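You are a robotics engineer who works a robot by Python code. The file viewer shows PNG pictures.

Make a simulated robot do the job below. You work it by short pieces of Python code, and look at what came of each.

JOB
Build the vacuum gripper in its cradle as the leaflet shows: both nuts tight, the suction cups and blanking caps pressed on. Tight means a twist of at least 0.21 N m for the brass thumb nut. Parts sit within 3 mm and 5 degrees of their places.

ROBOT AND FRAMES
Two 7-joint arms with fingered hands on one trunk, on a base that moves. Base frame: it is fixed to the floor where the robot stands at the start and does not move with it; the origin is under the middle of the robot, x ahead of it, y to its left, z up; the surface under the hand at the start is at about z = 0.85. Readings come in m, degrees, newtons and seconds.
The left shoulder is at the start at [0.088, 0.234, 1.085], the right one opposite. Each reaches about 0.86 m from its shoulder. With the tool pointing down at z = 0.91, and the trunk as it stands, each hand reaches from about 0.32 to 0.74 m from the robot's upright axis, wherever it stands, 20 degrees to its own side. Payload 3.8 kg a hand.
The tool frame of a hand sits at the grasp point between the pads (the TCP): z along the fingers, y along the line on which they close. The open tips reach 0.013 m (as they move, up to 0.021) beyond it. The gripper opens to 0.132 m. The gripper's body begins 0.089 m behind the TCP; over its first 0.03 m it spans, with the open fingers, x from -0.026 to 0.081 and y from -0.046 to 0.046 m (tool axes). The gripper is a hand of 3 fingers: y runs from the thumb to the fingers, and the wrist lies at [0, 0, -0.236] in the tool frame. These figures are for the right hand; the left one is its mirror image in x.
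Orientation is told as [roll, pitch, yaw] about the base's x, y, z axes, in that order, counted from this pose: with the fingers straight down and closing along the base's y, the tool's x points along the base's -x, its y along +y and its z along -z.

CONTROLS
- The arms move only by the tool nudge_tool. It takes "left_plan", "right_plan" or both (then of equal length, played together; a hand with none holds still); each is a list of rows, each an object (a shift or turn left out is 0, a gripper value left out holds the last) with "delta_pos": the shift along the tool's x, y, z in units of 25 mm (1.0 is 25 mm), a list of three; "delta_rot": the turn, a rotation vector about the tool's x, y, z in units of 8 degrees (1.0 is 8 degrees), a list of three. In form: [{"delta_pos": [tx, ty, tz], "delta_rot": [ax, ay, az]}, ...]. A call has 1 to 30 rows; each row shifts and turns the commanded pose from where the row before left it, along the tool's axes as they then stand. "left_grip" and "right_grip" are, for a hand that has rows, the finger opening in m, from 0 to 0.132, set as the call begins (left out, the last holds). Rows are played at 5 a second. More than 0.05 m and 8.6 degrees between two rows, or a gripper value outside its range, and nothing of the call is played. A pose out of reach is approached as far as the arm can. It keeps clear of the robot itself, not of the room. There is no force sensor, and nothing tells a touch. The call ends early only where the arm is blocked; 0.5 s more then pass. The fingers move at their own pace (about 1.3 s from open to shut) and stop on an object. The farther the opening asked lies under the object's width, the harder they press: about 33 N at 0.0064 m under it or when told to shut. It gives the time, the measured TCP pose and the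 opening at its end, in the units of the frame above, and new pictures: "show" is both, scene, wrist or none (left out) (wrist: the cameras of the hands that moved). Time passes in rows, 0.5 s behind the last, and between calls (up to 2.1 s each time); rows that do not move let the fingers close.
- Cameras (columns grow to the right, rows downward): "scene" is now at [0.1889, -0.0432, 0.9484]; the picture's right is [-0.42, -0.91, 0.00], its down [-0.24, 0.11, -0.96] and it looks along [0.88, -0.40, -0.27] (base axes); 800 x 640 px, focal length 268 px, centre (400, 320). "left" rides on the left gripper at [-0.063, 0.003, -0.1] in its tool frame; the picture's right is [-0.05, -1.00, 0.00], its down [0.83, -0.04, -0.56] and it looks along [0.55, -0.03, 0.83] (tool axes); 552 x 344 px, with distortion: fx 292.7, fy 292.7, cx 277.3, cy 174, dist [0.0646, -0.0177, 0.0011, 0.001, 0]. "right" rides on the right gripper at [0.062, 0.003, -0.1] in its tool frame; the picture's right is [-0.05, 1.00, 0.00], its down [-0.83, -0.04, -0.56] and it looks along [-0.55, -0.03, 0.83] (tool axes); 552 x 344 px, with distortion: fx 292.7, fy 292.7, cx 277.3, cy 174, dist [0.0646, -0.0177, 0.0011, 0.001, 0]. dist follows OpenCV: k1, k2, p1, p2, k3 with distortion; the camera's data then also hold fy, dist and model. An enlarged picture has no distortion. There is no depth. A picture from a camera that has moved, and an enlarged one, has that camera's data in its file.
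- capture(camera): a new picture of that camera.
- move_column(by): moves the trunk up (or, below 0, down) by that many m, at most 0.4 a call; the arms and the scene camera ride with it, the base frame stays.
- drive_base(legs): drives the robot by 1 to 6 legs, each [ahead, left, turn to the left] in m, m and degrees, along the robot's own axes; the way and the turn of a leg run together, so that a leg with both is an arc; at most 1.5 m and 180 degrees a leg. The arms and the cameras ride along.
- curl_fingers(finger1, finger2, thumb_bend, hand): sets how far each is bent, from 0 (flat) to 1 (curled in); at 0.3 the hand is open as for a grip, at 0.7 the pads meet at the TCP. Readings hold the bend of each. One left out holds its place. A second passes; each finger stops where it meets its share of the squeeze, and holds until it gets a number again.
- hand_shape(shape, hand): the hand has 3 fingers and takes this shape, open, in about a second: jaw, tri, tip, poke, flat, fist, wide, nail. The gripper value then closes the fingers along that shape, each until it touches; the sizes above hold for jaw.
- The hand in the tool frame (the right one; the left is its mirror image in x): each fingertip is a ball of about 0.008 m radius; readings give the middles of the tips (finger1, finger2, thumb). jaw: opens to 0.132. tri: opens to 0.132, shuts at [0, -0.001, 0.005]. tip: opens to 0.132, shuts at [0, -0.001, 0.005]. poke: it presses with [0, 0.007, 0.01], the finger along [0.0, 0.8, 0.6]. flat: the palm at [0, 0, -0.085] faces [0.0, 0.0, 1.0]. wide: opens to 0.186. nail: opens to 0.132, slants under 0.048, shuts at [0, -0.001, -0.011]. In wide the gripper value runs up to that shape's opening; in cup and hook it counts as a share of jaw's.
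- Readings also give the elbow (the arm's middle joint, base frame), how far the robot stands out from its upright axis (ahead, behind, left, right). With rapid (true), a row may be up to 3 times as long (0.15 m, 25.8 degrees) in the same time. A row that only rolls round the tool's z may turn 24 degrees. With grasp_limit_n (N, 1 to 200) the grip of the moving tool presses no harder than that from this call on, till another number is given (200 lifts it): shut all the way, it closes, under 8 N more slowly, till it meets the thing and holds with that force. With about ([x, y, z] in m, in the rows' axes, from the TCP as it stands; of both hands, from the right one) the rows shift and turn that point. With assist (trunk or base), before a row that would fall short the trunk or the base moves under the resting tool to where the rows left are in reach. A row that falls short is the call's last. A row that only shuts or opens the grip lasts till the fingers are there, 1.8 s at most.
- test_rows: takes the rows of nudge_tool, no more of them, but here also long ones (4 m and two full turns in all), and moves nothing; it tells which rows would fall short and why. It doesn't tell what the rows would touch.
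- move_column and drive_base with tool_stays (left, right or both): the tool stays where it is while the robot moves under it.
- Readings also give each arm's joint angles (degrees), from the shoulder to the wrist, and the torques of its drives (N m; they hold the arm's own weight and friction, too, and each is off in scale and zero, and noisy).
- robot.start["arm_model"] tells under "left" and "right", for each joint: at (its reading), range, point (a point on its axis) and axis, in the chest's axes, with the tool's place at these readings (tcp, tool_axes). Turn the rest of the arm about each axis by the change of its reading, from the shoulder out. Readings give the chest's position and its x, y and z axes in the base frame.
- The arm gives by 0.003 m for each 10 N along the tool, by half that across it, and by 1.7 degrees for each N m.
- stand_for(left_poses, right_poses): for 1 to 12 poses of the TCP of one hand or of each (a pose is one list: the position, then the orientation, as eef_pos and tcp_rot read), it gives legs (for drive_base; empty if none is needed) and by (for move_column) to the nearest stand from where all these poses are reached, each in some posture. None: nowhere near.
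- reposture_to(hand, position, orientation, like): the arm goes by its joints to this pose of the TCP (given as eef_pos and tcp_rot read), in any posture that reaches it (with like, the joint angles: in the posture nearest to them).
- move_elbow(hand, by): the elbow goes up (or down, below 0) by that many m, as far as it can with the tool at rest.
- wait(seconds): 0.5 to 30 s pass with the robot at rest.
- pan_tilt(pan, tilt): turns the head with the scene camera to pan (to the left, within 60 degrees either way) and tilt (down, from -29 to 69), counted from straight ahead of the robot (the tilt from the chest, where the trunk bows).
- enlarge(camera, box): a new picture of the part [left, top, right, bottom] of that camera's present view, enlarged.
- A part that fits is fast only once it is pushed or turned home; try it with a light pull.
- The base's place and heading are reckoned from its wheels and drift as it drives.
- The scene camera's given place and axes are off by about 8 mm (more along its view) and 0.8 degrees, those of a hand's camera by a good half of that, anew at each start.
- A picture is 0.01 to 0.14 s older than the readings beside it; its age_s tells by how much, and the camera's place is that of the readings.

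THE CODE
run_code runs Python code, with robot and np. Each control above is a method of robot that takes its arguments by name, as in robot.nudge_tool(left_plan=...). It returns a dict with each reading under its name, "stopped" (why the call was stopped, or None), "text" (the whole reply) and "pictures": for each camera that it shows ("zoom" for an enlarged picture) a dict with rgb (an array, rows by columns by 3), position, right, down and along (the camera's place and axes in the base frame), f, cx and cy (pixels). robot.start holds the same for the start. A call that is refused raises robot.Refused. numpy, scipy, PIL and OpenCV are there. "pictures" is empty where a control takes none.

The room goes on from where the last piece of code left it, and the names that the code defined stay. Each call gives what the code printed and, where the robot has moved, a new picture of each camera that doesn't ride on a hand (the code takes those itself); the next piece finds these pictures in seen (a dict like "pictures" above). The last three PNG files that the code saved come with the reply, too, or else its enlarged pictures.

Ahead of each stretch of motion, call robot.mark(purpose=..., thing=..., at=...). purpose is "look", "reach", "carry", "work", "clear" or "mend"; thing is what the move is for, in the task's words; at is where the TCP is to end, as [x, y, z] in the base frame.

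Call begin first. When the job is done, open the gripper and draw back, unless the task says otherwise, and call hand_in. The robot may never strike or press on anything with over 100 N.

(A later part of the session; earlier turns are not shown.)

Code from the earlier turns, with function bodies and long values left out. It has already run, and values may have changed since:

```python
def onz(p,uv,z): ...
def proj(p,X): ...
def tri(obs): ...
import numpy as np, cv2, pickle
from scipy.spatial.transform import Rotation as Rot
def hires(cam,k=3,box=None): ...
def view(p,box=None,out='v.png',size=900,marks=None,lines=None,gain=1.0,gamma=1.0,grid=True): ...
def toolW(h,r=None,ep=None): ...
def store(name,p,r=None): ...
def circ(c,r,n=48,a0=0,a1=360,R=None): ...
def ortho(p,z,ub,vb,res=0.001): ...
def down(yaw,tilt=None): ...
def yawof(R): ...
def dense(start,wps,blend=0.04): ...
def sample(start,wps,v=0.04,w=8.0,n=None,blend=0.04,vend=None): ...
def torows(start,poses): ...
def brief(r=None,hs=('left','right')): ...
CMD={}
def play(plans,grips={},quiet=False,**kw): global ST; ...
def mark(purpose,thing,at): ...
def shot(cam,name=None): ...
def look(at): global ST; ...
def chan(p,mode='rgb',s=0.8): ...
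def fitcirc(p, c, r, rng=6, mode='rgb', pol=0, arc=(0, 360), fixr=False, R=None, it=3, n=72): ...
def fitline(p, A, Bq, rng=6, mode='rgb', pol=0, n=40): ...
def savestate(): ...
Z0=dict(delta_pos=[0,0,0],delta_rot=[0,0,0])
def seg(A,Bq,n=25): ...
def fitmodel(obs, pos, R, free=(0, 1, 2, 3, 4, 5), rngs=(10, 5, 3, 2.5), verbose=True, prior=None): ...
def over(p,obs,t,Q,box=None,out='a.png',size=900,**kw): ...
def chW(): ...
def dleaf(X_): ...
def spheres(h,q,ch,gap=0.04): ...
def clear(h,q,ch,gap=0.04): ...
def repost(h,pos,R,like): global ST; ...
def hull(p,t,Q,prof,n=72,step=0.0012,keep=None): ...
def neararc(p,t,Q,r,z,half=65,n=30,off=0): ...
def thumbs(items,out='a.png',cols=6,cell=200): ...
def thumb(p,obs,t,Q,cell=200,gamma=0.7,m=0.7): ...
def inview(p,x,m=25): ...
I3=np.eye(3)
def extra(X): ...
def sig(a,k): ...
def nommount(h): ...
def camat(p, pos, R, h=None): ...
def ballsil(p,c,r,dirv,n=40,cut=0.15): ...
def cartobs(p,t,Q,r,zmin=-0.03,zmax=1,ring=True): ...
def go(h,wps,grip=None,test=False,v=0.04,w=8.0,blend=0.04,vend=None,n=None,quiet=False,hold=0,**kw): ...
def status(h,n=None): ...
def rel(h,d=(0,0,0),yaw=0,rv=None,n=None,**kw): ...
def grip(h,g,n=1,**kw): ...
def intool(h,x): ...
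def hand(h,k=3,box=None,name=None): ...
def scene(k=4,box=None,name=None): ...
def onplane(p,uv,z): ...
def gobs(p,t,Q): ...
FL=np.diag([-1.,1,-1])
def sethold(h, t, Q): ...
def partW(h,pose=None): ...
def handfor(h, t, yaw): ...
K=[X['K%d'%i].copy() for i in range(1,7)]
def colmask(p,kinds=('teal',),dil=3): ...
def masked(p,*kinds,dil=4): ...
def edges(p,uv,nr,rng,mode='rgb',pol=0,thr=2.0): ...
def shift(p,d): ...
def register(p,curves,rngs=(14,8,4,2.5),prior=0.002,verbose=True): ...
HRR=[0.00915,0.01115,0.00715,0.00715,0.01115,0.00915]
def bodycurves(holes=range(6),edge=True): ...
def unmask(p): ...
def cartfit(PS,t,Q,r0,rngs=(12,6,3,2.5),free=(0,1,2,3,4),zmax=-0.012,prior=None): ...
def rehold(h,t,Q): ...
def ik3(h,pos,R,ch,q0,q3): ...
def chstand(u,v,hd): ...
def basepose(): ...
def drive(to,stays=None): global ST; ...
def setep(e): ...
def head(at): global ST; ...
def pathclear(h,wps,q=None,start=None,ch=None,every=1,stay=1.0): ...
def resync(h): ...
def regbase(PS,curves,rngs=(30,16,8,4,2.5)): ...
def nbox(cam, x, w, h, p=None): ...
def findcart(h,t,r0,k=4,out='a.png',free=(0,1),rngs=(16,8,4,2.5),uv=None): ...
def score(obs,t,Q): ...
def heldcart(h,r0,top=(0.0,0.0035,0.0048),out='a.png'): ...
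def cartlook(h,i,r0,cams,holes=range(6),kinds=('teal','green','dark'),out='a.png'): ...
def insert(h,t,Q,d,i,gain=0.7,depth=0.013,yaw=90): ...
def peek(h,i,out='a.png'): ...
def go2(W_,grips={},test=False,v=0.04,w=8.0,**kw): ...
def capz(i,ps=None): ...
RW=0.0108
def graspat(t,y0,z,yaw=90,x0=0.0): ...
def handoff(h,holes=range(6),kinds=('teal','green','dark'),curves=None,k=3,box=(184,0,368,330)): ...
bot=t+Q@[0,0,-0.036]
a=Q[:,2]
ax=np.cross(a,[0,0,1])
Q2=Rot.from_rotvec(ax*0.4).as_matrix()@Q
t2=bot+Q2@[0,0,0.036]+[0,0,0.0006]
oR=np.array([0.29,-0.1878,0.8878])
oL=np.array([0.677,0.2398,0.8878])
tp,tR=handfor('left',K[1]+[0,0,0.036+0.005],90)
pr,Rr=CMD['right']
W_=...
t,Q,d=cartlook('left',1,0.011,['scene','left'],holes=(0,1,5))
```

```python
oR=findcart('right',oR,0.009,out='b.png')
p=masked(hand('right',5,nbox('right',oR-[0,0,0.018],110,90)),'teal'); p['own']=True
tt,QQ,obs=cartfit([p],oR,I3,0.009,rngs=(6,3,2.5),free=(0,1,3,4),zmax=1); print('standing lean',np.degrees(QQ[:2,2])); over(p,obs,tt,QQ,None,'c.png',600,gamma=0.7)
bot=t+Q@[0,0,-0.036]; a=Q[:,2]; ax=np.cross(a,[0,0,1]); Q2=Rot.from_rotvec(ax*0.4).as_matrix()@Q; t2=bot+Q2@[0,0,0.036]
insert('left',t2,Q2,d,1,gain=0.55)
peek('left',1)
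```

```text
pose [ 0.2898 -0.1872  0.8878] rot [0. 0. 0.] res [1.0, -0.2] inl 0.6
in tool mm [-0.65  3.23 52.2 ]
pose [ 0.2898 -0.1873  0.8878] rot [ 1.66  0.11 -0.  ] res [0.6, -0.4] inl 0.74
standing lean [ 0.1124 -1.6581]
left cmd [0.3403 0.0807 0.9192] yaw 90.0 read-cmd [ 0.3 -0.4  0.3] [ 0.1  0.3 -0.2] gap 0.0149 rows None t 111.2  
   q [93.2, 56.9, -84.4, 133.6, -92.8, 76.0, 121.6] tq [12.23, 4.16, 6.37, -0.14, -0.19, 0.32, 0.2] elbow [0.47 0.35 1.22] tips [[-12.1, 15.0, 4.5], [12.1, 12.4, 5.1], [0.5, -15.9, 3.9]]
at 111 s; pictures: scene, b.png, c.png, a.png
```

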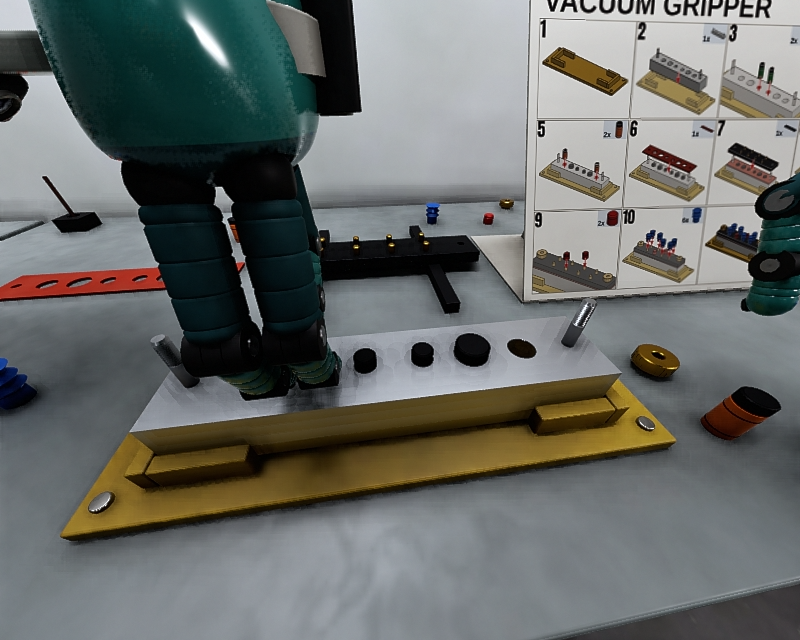

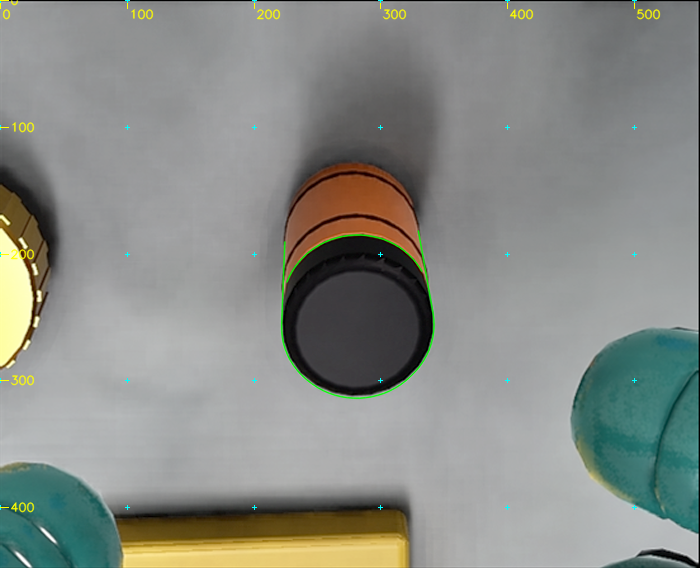

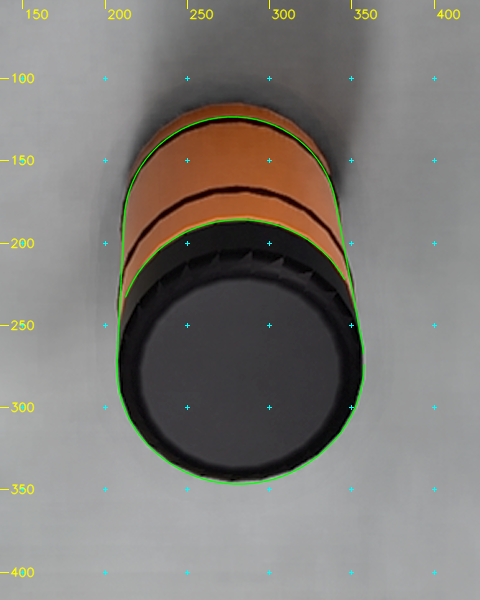

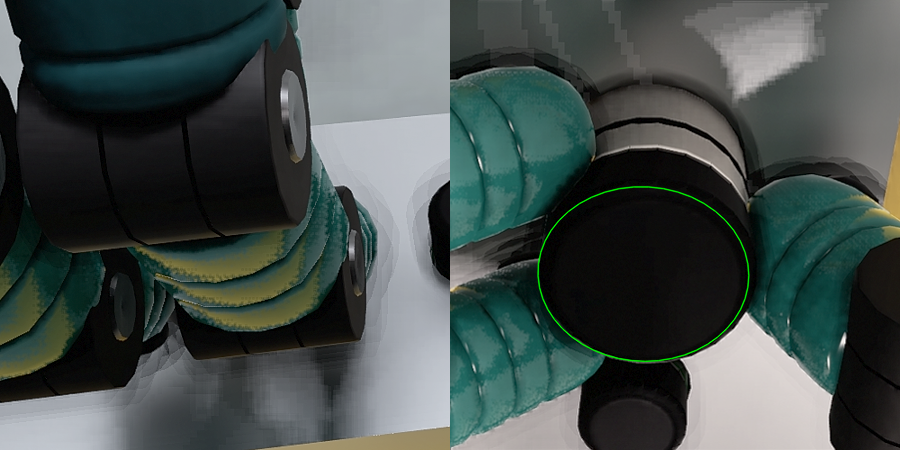

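```python
mark('clear','second white cartridge',CMD['left'][0]+[0,0,0.05])
grip('left',0.04)
pl_,Rl=CMD['left']; RO=0.0089
W_={'left':[(pl_+[0,0,0.065],down(90),0.025),(graspat(oL,0.003,0.98),down(90),0.04),(graspat(oL,0.003,0.92),down(90))],'right':[(graspat(oR,0.0033,0.92),down(90))]}
mark('reach','orange cartridges',oL)
go2(W_)
thumbs([capz(1)],'c.png',cell=250)
oR=findcart('right',oR,RO,out='a.png'); oL=findcart('left',oL,RO,out='b.png')
```

```text
left cmd [0.3403 0.0807 0.9192] yaw 90.0 read-cmd [ 0.3 -0.4  0.3] [ 0.1  0.2 -0.1] gap 0.0395 rows None t 112.5  
   q [93.2, 56.8, -84.4, 133.6, -92.9, 76.1, 121.7] tq [11.89, 3.7, 6.31, -0.61, -0.02, 0.17, 0.11] elbow [0.47 0.35 1.22] tips [[-11.9, 27.8, 5.1], [12.3, 28.0, 5.5], [-0.2, -29.0, 4.3]]
left cmd [0.68   0.2398 0.92  ] yaw 90.0 read-cmd [ 0.8  0.8 -1.5] [-0.2  0.  -0.1] gap 0.0401 rows 15 t 115.9  
   q [84.5, 70.4, -81.7, 73.4, -81.0, 78.4, 45.4] tq [15.12, 6.87, 7.54, -0.91, -0.19, 0.07, 0.17] elbow [0.46 0.43 1.21] tips [[-11.9, 27.8, 5.1], [12.3, 28.0, 5.5], [-0.2, -29.0, 4.3]]
right cmd [ 0.2931 -0.1872  0.92  ] yaw 90.0 read-cmd [-0.6 -1.   0.7] [-0.3  0.  -0.1] gap 0.0398 rows 15 t 115.9  
   q [88.4, 62.2, -79.7, 122.4, -91.4, 79.8, 53.8] tq [16.47, 5.08, 8.1, -0.35, 0.0, 0.05, -0.03] elbow [ 0.09 -0.4   1.21] tips [[11.2, 27.7, 4.6], [-11.7, 28.0, 4.5], [0.3, -28.8, 4.3]]
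hole 2 cap top over the body mm 8.39
pose [ 0.2902 -0.1879  0.8878] rot [0. 0. 0.] res [0.3, -0.4] inl 0.81
in tool mm [ 0.72  2.87 32.2 ]
pose [0.6785 0.2384 0.8878] rot [0. 0. 0.] res [-0.6, 0.3] inl 0.76
in tool mm [ 1.41  1.53 32.2 ]
at 116 s; pictures: scene, c.png, a.png, b.png
```

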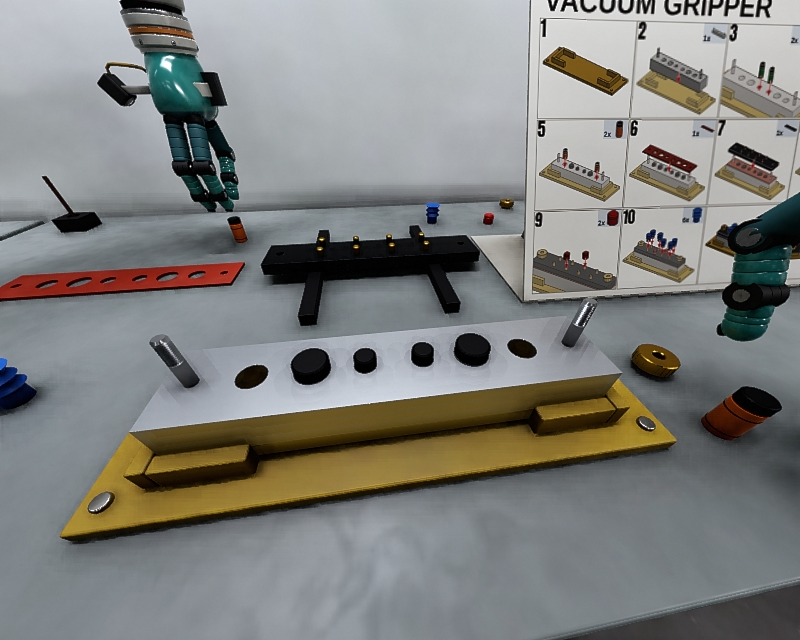

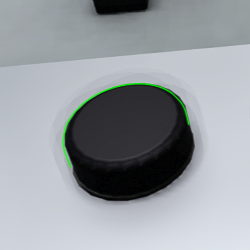

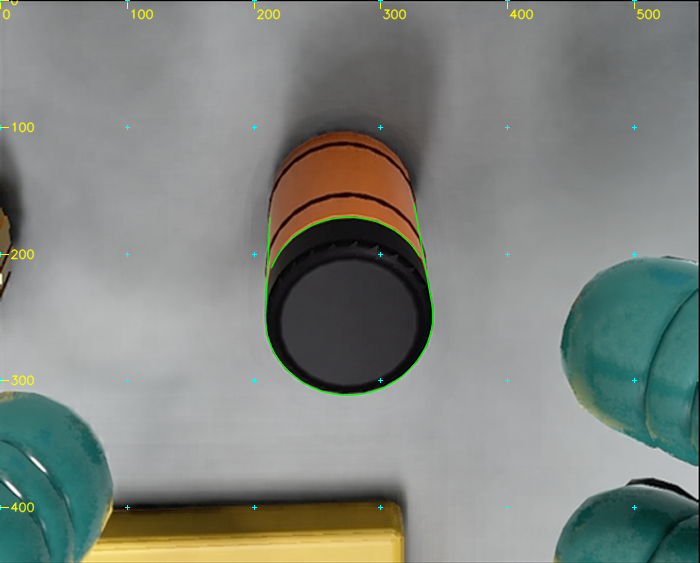

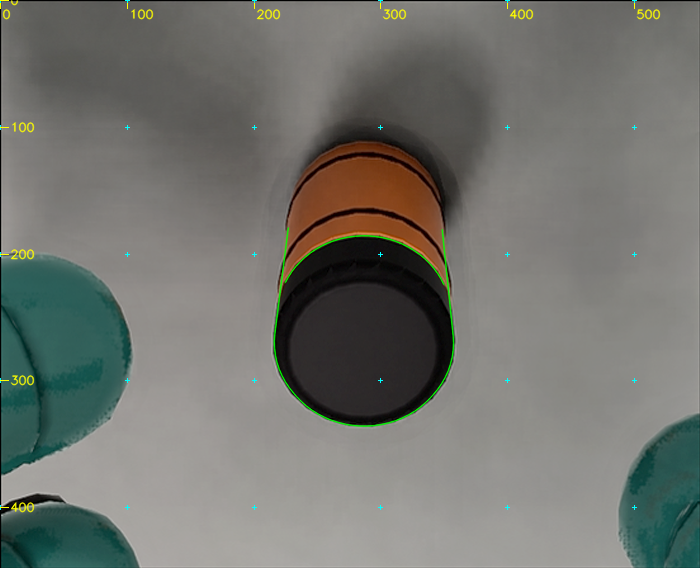

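```python
go2({'right':[(graspat(oR,0.0035,0.902),down(90),0),(graspat(oR,0.0035,0.883),down(90))],'left':[(graspat(oL,0.0027,0.902),down(90),0),(graspat(oL,0.0027,0.883),down(90))]},v=0.02)
oR=findcart('right',oR,RO,out='a.png'); oL=findcart('left',oL,RO,out='b.png')
```

```text
right cmd [ 0.2937 -0.1879  0.883 ] yaw 90.0 read-cmd [ 0.4 -0.3  0.6] [-0.3  0.  -0.1] gap 0.0398 rows 5 t 117.4  
   q [84.7, 60.1, -81.9, 120.8, -96.5, 77.3, 53.9] tq [15.79, 5.09, 7.73, -0.03, -0.05, -0.04, 0.02] elbow [ 0.1  -0.41  1.19] tips [[11.2, 27.7, 4.6], [-11.7, 28.0, 4.5], [0.3, -28.8, 4.3]]
left cmd [0.6812 0.2384 0.883 ] yaw 90.0 read-cmd [ 2.  -0.6 -1.1] [-0.2  0.  -0.1] gap 0.0401 rows 5 t 117.4  
   q [81.3, 67.9, -82.3, 71.3, -82.2, 74.7, 45.0] tq [14.55, 6.9, 6.73, -1.44, -0.14, 0.2, 0.17] elbow [0.46 0.42 1.19] tips [[-11.9, 27.8, 5.1], [12.3, 28.0, 5.5], [-0.2, -29.0, 4.3]]
pose [ 0.2896 -0.1883  0.8878] rot [0. 0. 0.] res [0.5, -0.3] inl 0.63
in tool mm [ 0.4   4.11 -4.8 ]
pose [0.6778 0.2392 0.8878] rot [0. 0. 0.] res [-0.9, -0.1] inl 0.58
in tool mm [-0.79  3.34 -4.8 ]
at 117 s; pictures: scene, a.png, b.png
```

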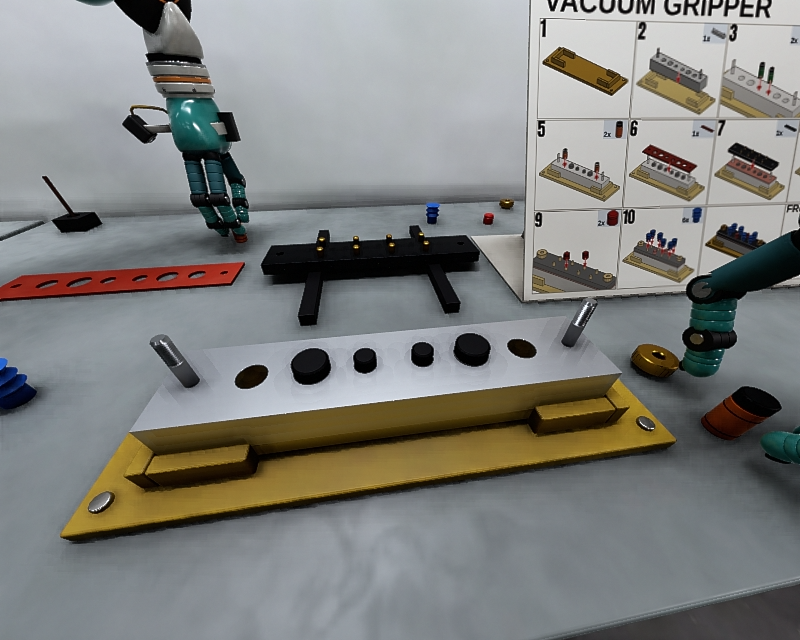

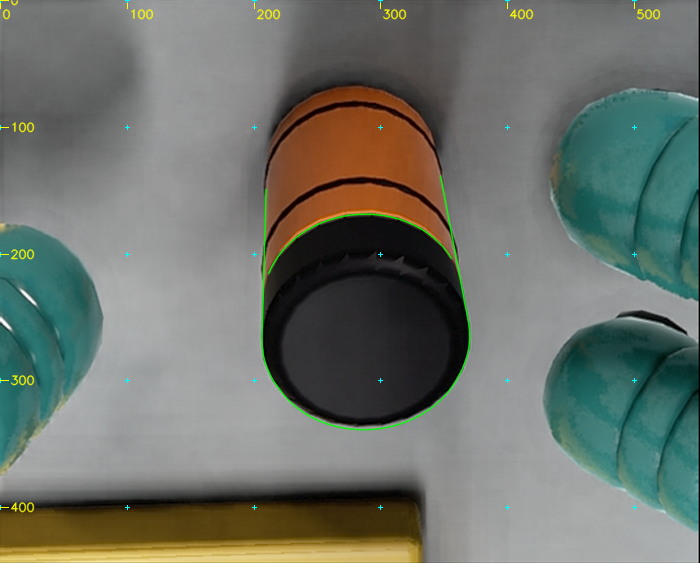

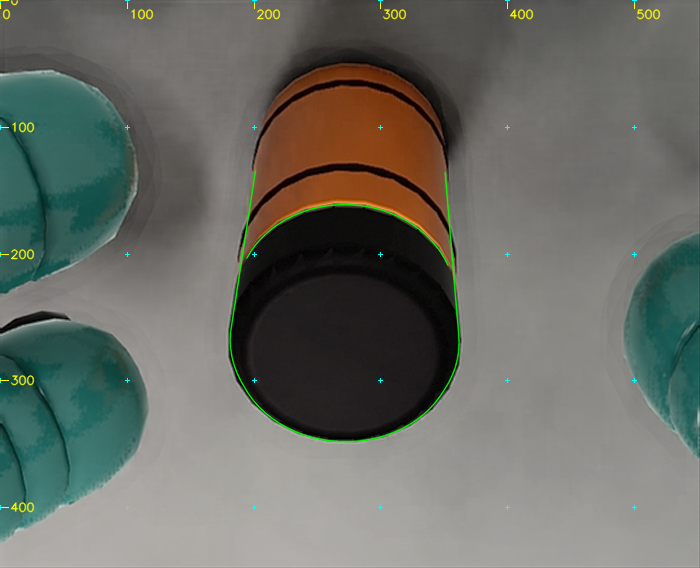

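```python
lib=r'''
def heldcart(h,r0,top=(0.0,0.0035,0.0048),out='a.png'):
    z=hires(h,4,[207,105,345,225]); pt=masked(camat(z,np.zeros(3),FL),'teal',dil=3); pt['own']=True
    best=None
    mk=lambda t,Q:[(pt,c) for c in hull(pt,t,Q,[(r0-0.0015,0),(r0-0.0004,-0.0004),(r0,-0.0015),(r0,-0.0351),(r0-0.0012,-0.0363)],step=0.0007)]+[(pt,neararc(pt,t,Q,r0,zz)) for zz in (-0.0078,-0.0316)]
    for dy in (0,-0.0012,0.0012):
      for dx in (0,0.001,-0.001):
        t=np.array(top)+[dx,dy,0]; Q=I3
        t,Q=fitmodel(mk(t,Q),t,Q,free=(0,1,3,4),rngs=(9,5,3),verbose=False); sc=score(mk(t,Q),t,Q)
        if best is None or sc>best[0]: best=(sc,t,Q)
    sc,t,Q=best; obs=mk(t,Q); t,Q=fitmodel(obs[:-1],t,Q,free=(0,1,3,4),rngs=(3,2.5)); print('lean',np.degrees(Q[:2,2]).round(2))
    view(pt,[100,0,480,400],out,600,lines=[proj(pt,t+o[1]@Q.T) for o in obs],gamma=0.6); sethold(h,t,Q)
'''
open('lib25.py','w').write(lib); exec(lib)
play({'right':[Z0],'left':[Z0]},{'right':0.0,'left':0.0},quiet=True,grasp_limit_n=6); status('right'); status('left')
heldcart('right',RO,top=(0,0.004,0.0045),out='a.png'); heldcart('left',RO,top=(0,0.003,0.0058),out='b.png')
```

```text
right cmd [ 0.2937 -0.1879  0.883 ] yaw 90.0 read-cmd [ 0.4 -0.5  0.7] [-0.3  0.  -0.1] gap 0.0093 rows None t 119.1  
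   q [84.7, 60.2, -81.9, 120.9, -96.4, 77.4, 53.9] tq [15.57, 5.75, 7.92, -0.05, -0.11, 0.02, -0.03] elbow [ 0.1  -0.41  1.19] tips [[11.7, 12.4, 4.6], [-12.3, 12.1, 5.5], [0.1, -13.3, 3.9]]
left cmd [0.6812 0.2384 0.883 ] yaw 90.0 read-cmd [ 2.1 -0.5 -0.9] [-0.2  0.  -0.1] gap 0.0068 rows None t 119.1  
   q [81.3, 68.0, -82.3, 71.3, -82.2, 74.8, 45.0] tq [14.31, 7.04, 6.9, -1.47, -0.1, 0.18, 0.18] elbow [0.46 0.42 1.19] tips [[-12.5, 14.5, 6.3], [12.9, 11.3, 6.0], [0.1, -13.1, 5.0]]
pose [-0.0002  0.0039  0.0045] rot [-1.2   0.33  0.  ] res [0.1, -0.3] inl 0.79
lean [0.33 1.2 ]
pose [0.0011 0.0026 0.0058] rot [ 0.06 -1.25 -0.  ] res [0.1, -0.4] inl 0.73
lean [-1.25 -0.06]
at 119 s; pictures: scene, a.png, b.png
```

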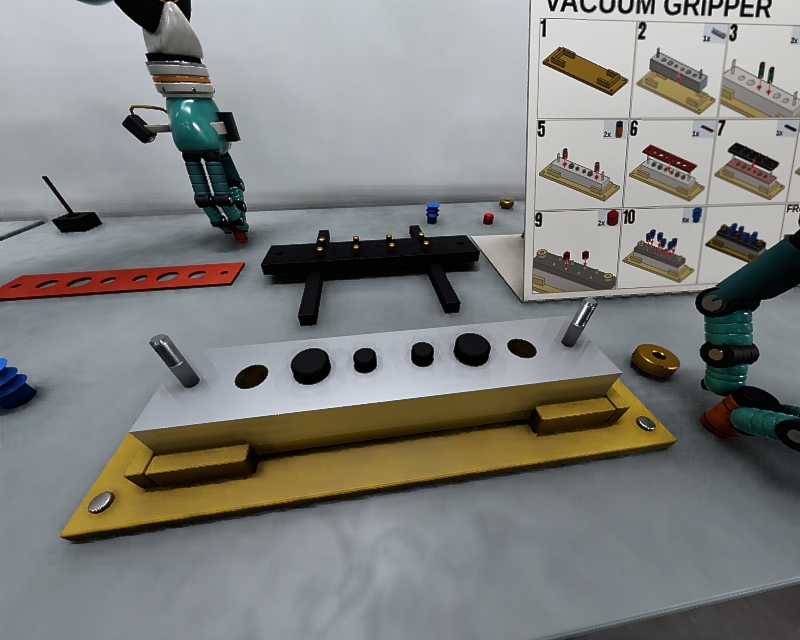

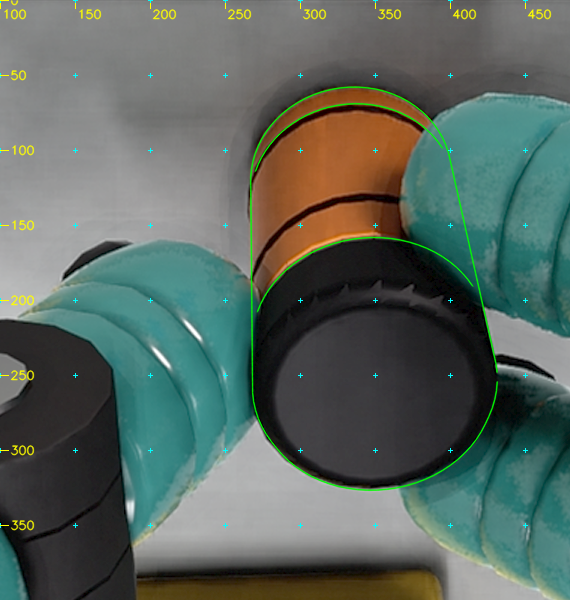

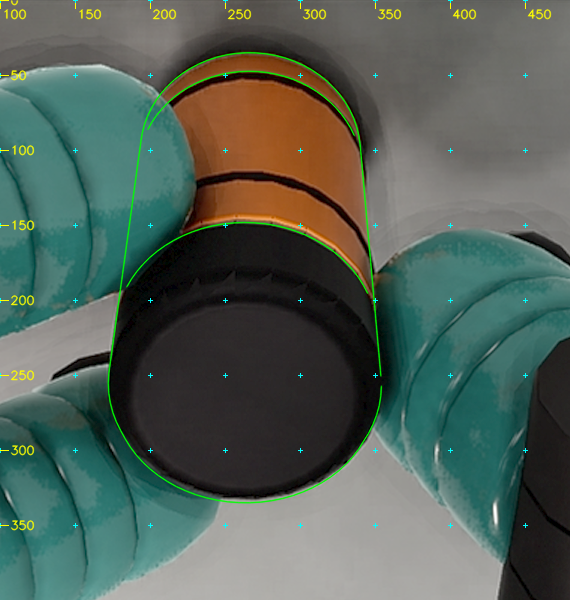

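```python
tp,tR=handfor('right',K[5]+[0,0,0.036+0.005],90); tl,tL=handfor('left',K[0]+[0,0,0.036+0.005],90)
pr,Rr=CMD['right']; pl_,Rl=CMD['left']
W_={'right':[(pr+[0,0,0.112],Rr,0.04),(tp+[0,0,0.058],tR,0.02),(tp,tR)],'left':[(pl_+[0,0,0.10],Rl,0.04),(tl+[0,0,0.058],tL,0.02),(tl,tL)]}
go2(W_,test=True)
```

```text
16 every row is in reach
at 119 s; pictures: scene
```

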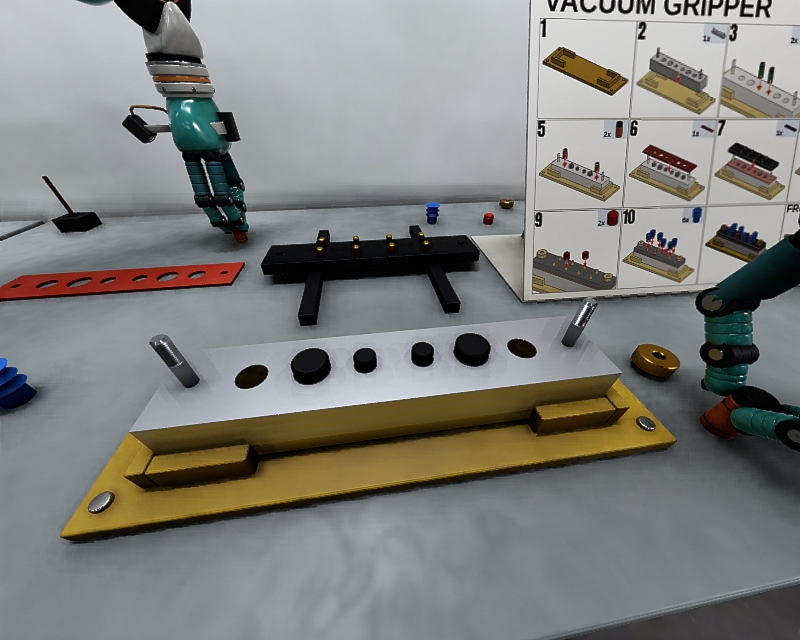

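```python
lib=r'''
def bodycurves(holes=range(6),edge=True,ends=True):
    c=[circ(K[i],HRR[i],48) for i in holes]; m=(K[0]+K[5])/2; d=(K[0]-K[5]); d/=np.linalg.norm(d); n=np.array([d[1],-d[0],0])
    if edge: c+=[seg(m+s*0.028*n-0.13*d,m+s*0.028*n+0.13*d,90) for s in (1,-1)]
    if edge and ends: c+=[seg(m+s*0.135*d-0.026*n,m+s*0.135*d+0.026*n,30) for s in (1,-1)]
    return c
def cartlook(h,i,r0,cams,holes=range(6),kinds=('teal','green','dark','red'),out='a.png'):
    PS=[]; t,Q=partW(h)
    for cam in cams:
        if cam=='scene': p=scene(5,nbox('scene',K[i]+[0,0,0.005],200,128))
        elif cam==h: p=hand(cam,4,[190,0,362,230])
        else: p=hand(cam,6,nbox(cam,K[i]+[0,0,0.005],92,100))
        p0=p['position']; p=masked(register(masked(p,*kinds),bodycurves(holes),verbose=True,prior=0.0005 if cam=='scene' else 0.002,rngs=(5,3,2.5) if cam=='scene' else (14,8,4,2.5)),'teal'); p['own']=cam==h; PS.append(p)
        if cam==h: d=p['position']-p0; print('hand off its aim mm',(d*1e3).round(2))
    t,Q,obs=cartfit(PS,t+d,Q,r0,rngs=(6,3,2.5),prior=[.0005,.0005,.0005,.01,.01,.01],zmax=-0.014)
    bot=t+Q@[0,0,-0.036]; print('bottom-hole mm',((bot-K[i])*1e3).round(2),'lean deg',np.degrees(Q[:2,2]).round(2),'moved in hand',((t-d-partW(h)[0])*1e3).round(2))
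    ims=[]
    for p in PS:
        L=[proj(p,t+o[1]@Q.T) for o in obs if o[0] is p]; A=np.vstack(L); c=(A.min(0)+A.max(0))/2; dd=np.ptp(A,axis=0).max()*0.7
        ims.append(view(p,[*(c-dd),*(c+dd)],None,400,lines=L+[(proj(p,circ(K[i],HRR[i])),(255,0,255))],gamma=0.7,grid=False))
    thumbs(ims,out,cell=400)
    return t,Q,d
'''
open('lib26.py','w').write(lib); exec(lib)
mark('carry','orange cartridges',tp-[0,0,0.018])
go2(W_,v=0.035)
resR=cartlook('right',5,RO,['scene','right'],holes=(5,),out='a.png')
resL=cartlook('left',0,RO,['scene','left'],holes=(0,),out='b.png')
```

```text
right cmd [ 0.3418 -0.0537  0.9371] yaw 90.0 read-cmd [-0.5  0.4  1. ] [ 0.2 -0.2  0.1] gap 0.0076 rows 17 t 122.9  
   q [97.5, 38.3, -80.7, 111.1, -87.3, 81.6, 67.1] tq [18.29, 5.73, 8.58, -0.38, -0.01, -0.01, -0.08] elbow [ 0.2  -0.31  1.22] tips [[11.7, 12.4, 4.6], [-12.3, 12.1, 5.5], [0.1, -13.3, 3.9]]
left cmd [0.3409 0.1149 0.9359] yaw 90.0 read-cmd [-0.3  0.2 -0.8] [-0.   0.1  0. ] gap 0.0067 rows 17 t 122.9  
   q [93.3, 64.0, -83.1, 139.9, -92.2, 76.7, 121.2] tq [10.96, 3.67, 6.21, -0.25, -0.13, 0.17, 0.11] elbow [0.47 0.38 1.23] tips [[-12.5, 14.5, 6.3], [12.1, 10.3, 5.4], [-0.1, -12.2, 3.9]]
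pose [ 0.0001  0.0001 -0.0003] rot [0. 0. 0.] res [0.3, 0.1, 0.0, None, -0.1] inl 0.99
pose [ 0.0003 -0.0003 -0.0003] rot [0. 0. 0.] res [0.5, 0.0, -0.1, None, -0.1] inl 0.96
hand off its aim mm [-0.33  0.3   0.3 ]
pose [ 0.3375 -0.0531  0.9411] rot [-0.68  0.41 90.  ] res [-0.4, -0.1, 0.2, -0.3] inl 0.68
bottom-hole mm [-0.46  0.39  4.37] lean deg [-0.17  0.7 ] moved in hand [-0.24  0.52 -0.93]
pose [ 0.0001 -0.0002 -0.0002] rot [0. 0. 0.] res [0.4, 0.1, 0.1, 0.1, None] inl 0.95
pose [ 0.0004 -0.0009  0.0006] rot [0. 0. 0.] res [0.7, 0.0, -0.1, 0.0, None] inl 0.95
hand off its aim mm [-0.36  0.88 -0.64]
pose [0.337  0.1165 0.9401] rot [-2.42 -0.64 90.01] res [-0.2, 0.2, 0.2, -0.8] inl 0.66
bottom-hole mm [-0.07 -0.3   3.44] lean deg [-1.95  1.13] moved in hand [-0.94 -0.47 -0.94]
at 123 s; pictures: scene, a.png, b.png
```

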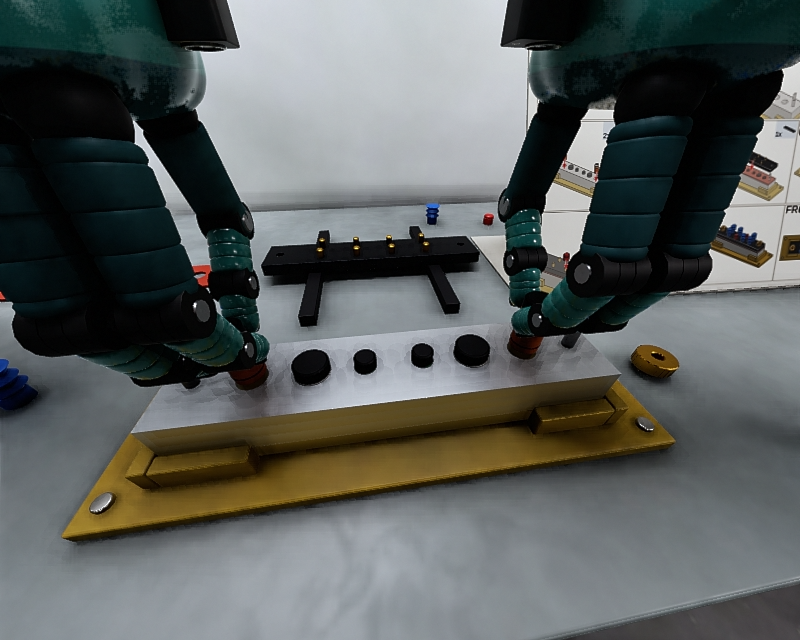

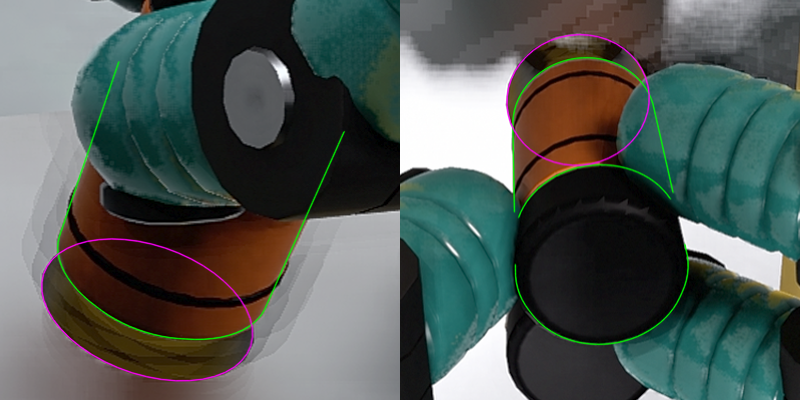

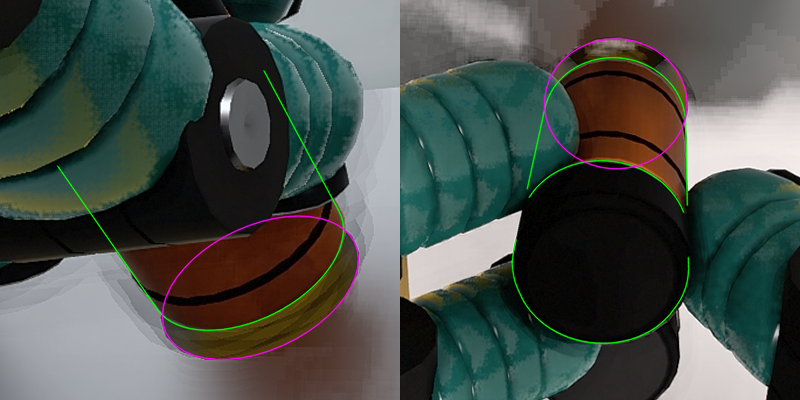

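```python
def insposes(h,t,Q,d,i,gain=0.6,depth=0.013,yaw=90):
    rehold(h,t-d*gain,Q)
    a=handfor(h,K[i]+[0,0,0.036+0.0015],yaw); b=handfor(h,K[i]+[0,0,0.036-depth],yaw)
    return [a,(a[0]-[0,0,0.001],a[1])]+[(a[0]+(b[0]-a[0])*s,a[1]) for s in (0.22,0.45,0.75,1.0)]
PO={'right':insposes('right',*resR,5),'left':insposes('left',*resL,0)}
print(PO['right'][-1][0],PO['left'][-1][0])
play({h:torows(CMD[h],PO[h]) for h in PO},quiet=True)
for h in PO: CMD[h]=PO[h][-1]; status(h)
peek('right',5,'a.png'); peek('left',0,'b.png')
```

```text
[ 0.3422 -0.0543  0.9199] [0.3418 0.1151 0.919 ]
right cmd [ 0.3422 -0.0543  0.9199] yaw 90.0 read-cmd [0.3 0.1 1.2] [-0.  -0.1 -0.1] gap 0.0076 rows None t 124.6  
   q [95.7, 37.9, -81.7, 110.4, -88.8, 80.4, 66.4] tq [18.1, 5.03, 8.2, -0.61, -0.04, -0.02, -0.07] elbow [ 0.2  -0.31  1.2 ] tips [[11.7, 12.4, 4.6], [-12.3, 12.1, 5.5], [0.1, -13.3, 3.9]]
left cmd [0.3418 0.1151 0.919 ] yaw 90.0 read-cmd [0.9 0.4 1.9] [ 0.   0.1 -0.1] gap 0.0069 rows None t 124.6  
   q [91.2, 62.9, -84.3, 137.5, -92.5, 76.1, 119.2] tq [11.19, 3.95, 6.25, -0.38, -0.03, 0.17, 0.12] elbow [0.47 0.38 1.23] tips [[-12.5, 14.5, 6.3], [12.1, 10.3, 5.4], [-0.1, -12.2, 3.9]]
at 125 s; pictures: scene, a.png, b.png
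```

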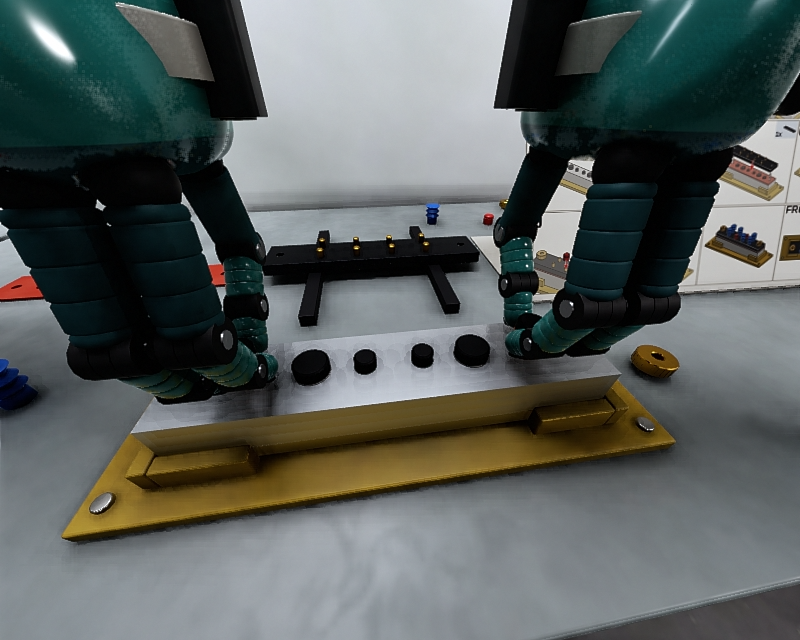

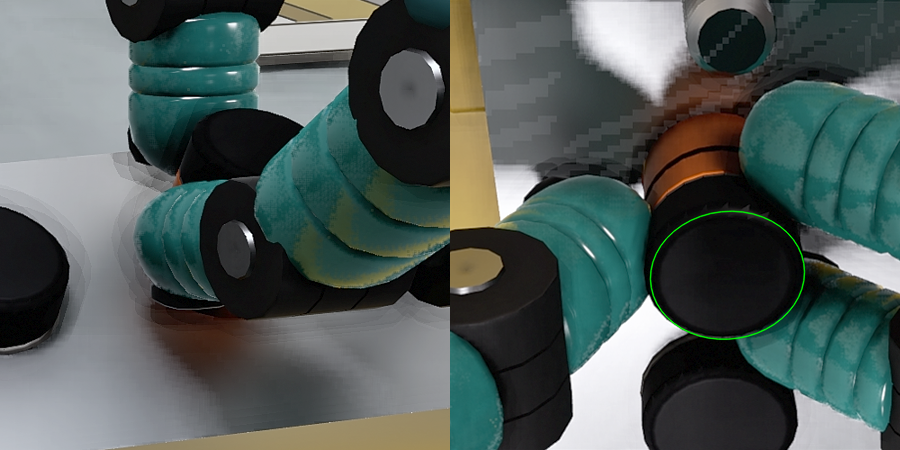

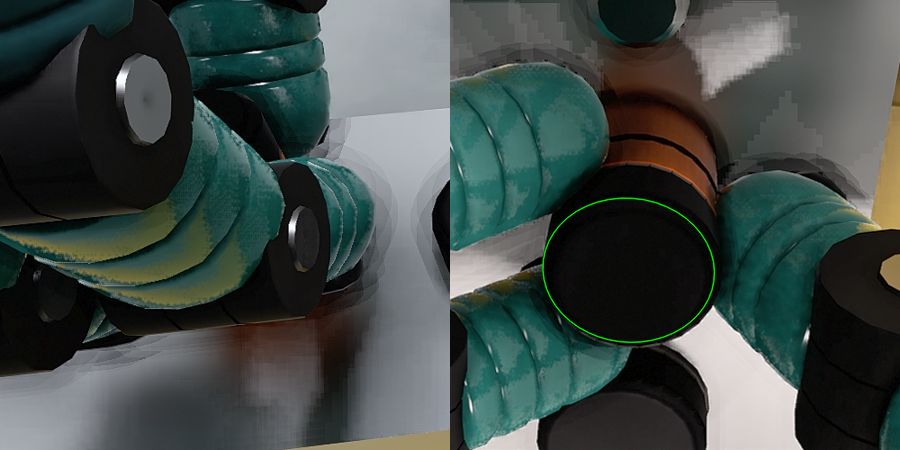

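```python
mark('clear','orange cartridges',CMD['left'][0]+[0,0,0.05])
play({'right':[Z0],'left':[Z0]},{'right':0.036,'left':0.036},quiet=True)
pr,Rr=CMD['right']; pl_,Rl=CMD['left']
W_={'right':[(pr+[0,0,0.06],down(90),0.025),([0.346,-0.19,1.0],down(90))],'left':[(pl_+[0,0,0.065],down(90),0.025),([0.56,0.345,0.99],down(90))]}
mark('reach','red gasket',[0.56,0.345,0.852])
go2(W_)
savestate()
thumbs([capz(i) for i in range(6)],'c.png',cell=200)
pl=hand('left',3,None,'H24L'); view(pl,out='a.png',size=1104)
ps=scene(6,[0,240,266,320],'S24'); view(ps,out='b.png',size=1300);
```

```text
right cmd [ 0.346 -0.19   1.   ] yaw 90.0 read-cmd [-1.3 -0.5  1.9] [0.  0.  0.1] gap 0.0342 rows 12 t 128.7  
   q [97.8, 58.9, -75.6, 110.3, -80.6, 87.0, 46.7] tq [17.36, 5.24, 8.52, -0.86, -0.06, 0.04, -0.01] elbow [ 0.12 -0.39  1.25] tips [[12.3, 26.5, 4.7], [-12.1, 25.8, 6.0], [0.4, -27.1, 3.3]]
left cmd [0.56  0.345 0.99 ] yaw 90.0 read-cmd [-1.2 -0.  -0.1] [-0.1 -0.   0. ] gap 0.0362 rows 12 t 128.7  
   q [83.9, 101.9, -78.4, 109.2, -76.9, 79.8, 50.8] tq [7.79, 5.62, 7.46, -1.43, -0.14, 0.21, 0.19] elbow [0.35 0.56 1.27] tips [[-12.5, 25.4, 4.8], [11.7, 26.1, 4.6], [-0.5, -26.8, 3.2]]
hole 1 cap top over the body mm 8.69
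hole 2 cap top over the body mm 8.41
hole 3 cap top over the body mm 8.2
hole 4 cap top over the body mm 8.6
hole 5 cap top over the body mm 8.63
hole 6 cap top over the body mm 8.57
at 129 s; pictures: scene, c.png, a.png, b.png
```

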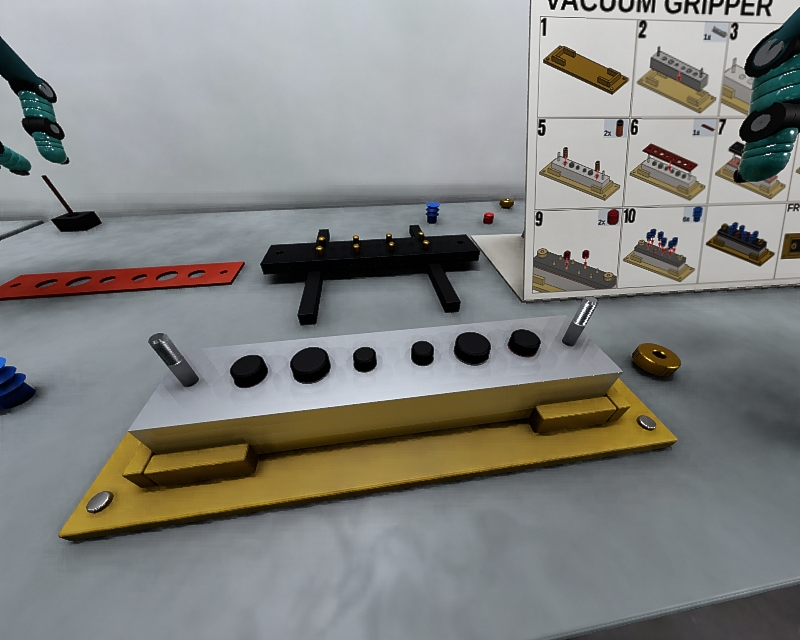

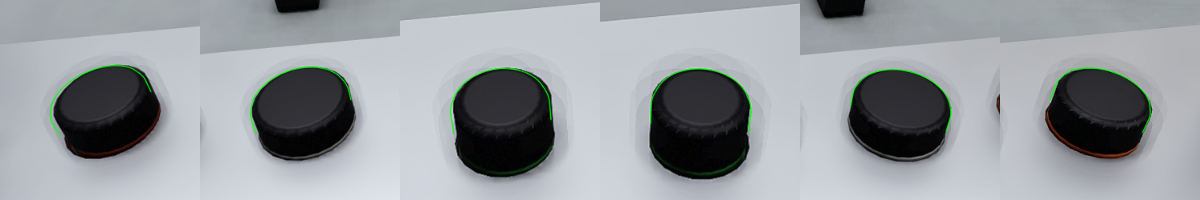

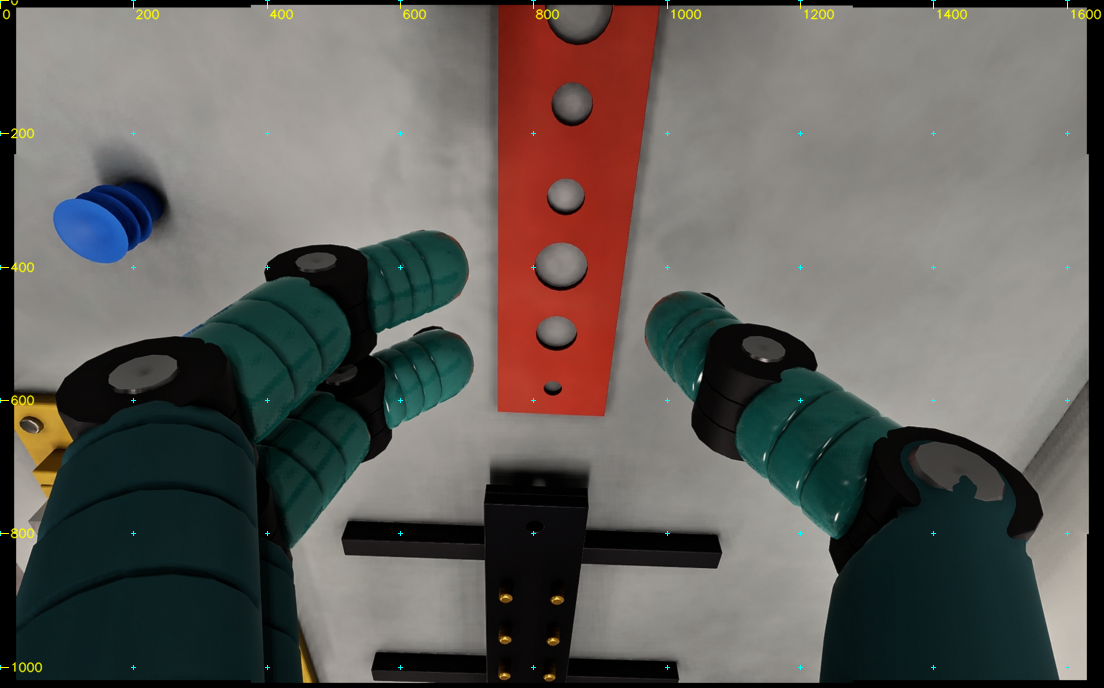

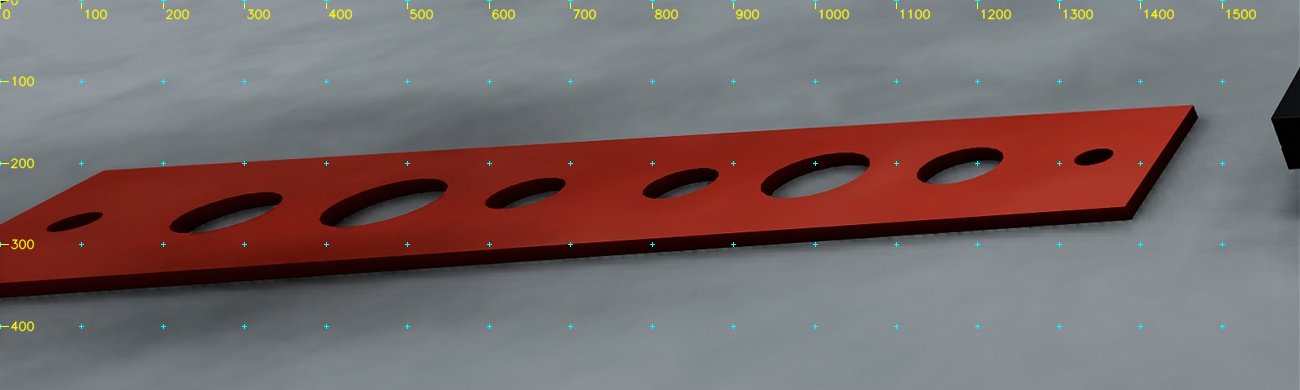

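```python
zg=0.8553
for p in (pl,ps):
    for y,r0 in [(0.018,0.008),(-0.018,0.008),(-0.05,0.012),(-0.085,0.010),(-0.118,0.0047)]:
        c0=np.array([0.5605,0.3445+y,zg]); c,r,q=fitcirc(p,c0,r0,rng=14,mode='red'); print(c,round(r*2000,2),q)
for nm,A,Bq in [('near',[0.533,0.39,zg],[0.533,0.22,zg]),('far',[0.589,0.39,zg],[0.589,0.22,zg]),('right',[0.54,0.21,zg],[0.585,0.21,zg])]:
    print(nm,fitline(pl,np.array(A),np.array(Bq),rng=14,mode='red'),fitline(ps,np.array(A),np.array(Bq),rng=14,mode='red'))
a=onz(ps,(1126*1.2277,207*1.2277),zg); print(a); 
for th in (0.003,0.004,0.005): print(th,proj(ps,a-[0,0,th])/1.2277)
print(tri([(ps,np.array((1126,207))*1.2277),(pl,np.array((498,411))*1.5)]),tri([(ps,np.array((1193,105.5))*1.2277),(pl,np.array((604.5,415))*1.5)]))
print('cupL',fitcirc(pl,onz(pl,np.array((91,231))*1.5,0.8828),0.013,mode='blue'))
```

```text
[0.5647 0.3623 0.8553] 15.53 (0.07, 1.0)
[0.5647 0.3265 0.8553] 15.48 (0.08, 1.0)
[0.5646 0.2946 0.8553] 23.4 (0.12, 1.0)
[0.5646 0.2597 0.8553] 19.39 (0.08, 1.0)
[0.5645 0.2269 0.8553] 9.06 (0.06, 1.0)
[0.5621 0.361  0.8553] 15.41 (0.08, 1.0)
[0.562  0.3251 0.8553] 15.42 (0.09, 1.0)
[0.5619 0.2932 0.8553] 23.34 (0.09, 1.0)
[0.5619 0.2584 0.8553] 19.37 (0.1, 1.0)
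[0.5619 0.2255 0.8553] 9.02 (0.1, 1.0)
near (array([0.5368, 0.39  , 0.8553]), array([0.5366, 0.22  , 0.8553]), 0.048) (array([0.5342, 0.39  , 0.8553]), array([0.534 , 0.22  , 0.8553]), 0.033)
far (array([0.5927, 0.39  , 0.8553]), array([0.5924, 0.22  , 0.8553]), 0.026) (array([0.59  , 0.39  , 0.8553]), array([0.5897, 0.22  , 0.8553]), 0.036)
right (array([0.54  , 0.21  , 0.8553]), array([0.585 , 0.2099, 0.8553]), 0.034) (array([0.54  , 0.2086, 0.8553]), array([0.585 , 0.2086, 0.8553]), 0.017)
[0.5335 0.2081 0.8553]
0.003 [1130.757   217.3554]
0.004 [1132.3306  220.7808]
0.005 [1133.8981  224.1931]
(array([0.5367, 0.2094, 0.8539]), [array([ 1.4, -1.6]), array([-0.7, -1. ])]) (array([0.5927, 0.2098, 0.8539]), [array([ 0.9, -1.3]), array([-0.6, -0.9])])
cupL (array([0.3859, 0.3127, 0.8828]), np.float64(0.012945204396702971), (0.09, 0.99))
at 129 s; pictures: none, as the robot has not moved
```

```python
ST=robot.hand_shape(shape='nail',hand='left'); print(ST['left_fingertips'])
GK=np.array([0.564,0.3443,0.855])
go('left',[([GK[0],GK[1],0.875],down(89.9))],grip=0.066,v=0.025,hold=2)
print(ST['left_bend'])
pl=hand('left',3,[70,60,480,250],'H25L'); view(pl,out='a.png',size=1200)
ps=scene(6,[40,190,240,320],'S25'); view(ps,out='b.png',size=1200);
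```

```text
[[-0.0118, 0.0736, 0.0058], [0.0118, 0.0741, 0.005], [0.0003, -0.0716, 0.0052]]
left cmd [0.564  0.3443 0.875 ] yaw 89.9 read-cmd [ 2.3 -0.5  1.1] [-0.1 -0.1  0.1] gap 0.0659 rows 8 t 131.9  
   q [77.9, 94.8, -89.8, 106.4, -84.4, 63.3, 52.5] tq [8.6, 7.14, 7.0, -1.05, -0.13, 0.21, 0.16] elbow [0.38 0.54 1.24] tips [[-11.9, 40.8, 0.6], [12.1, 41.3, 0.8], [0.2, -43.1, 0.8]]
[0.51, 0.51, 0.44]
at 132 s; pictures: scene, a.png, b.png
```

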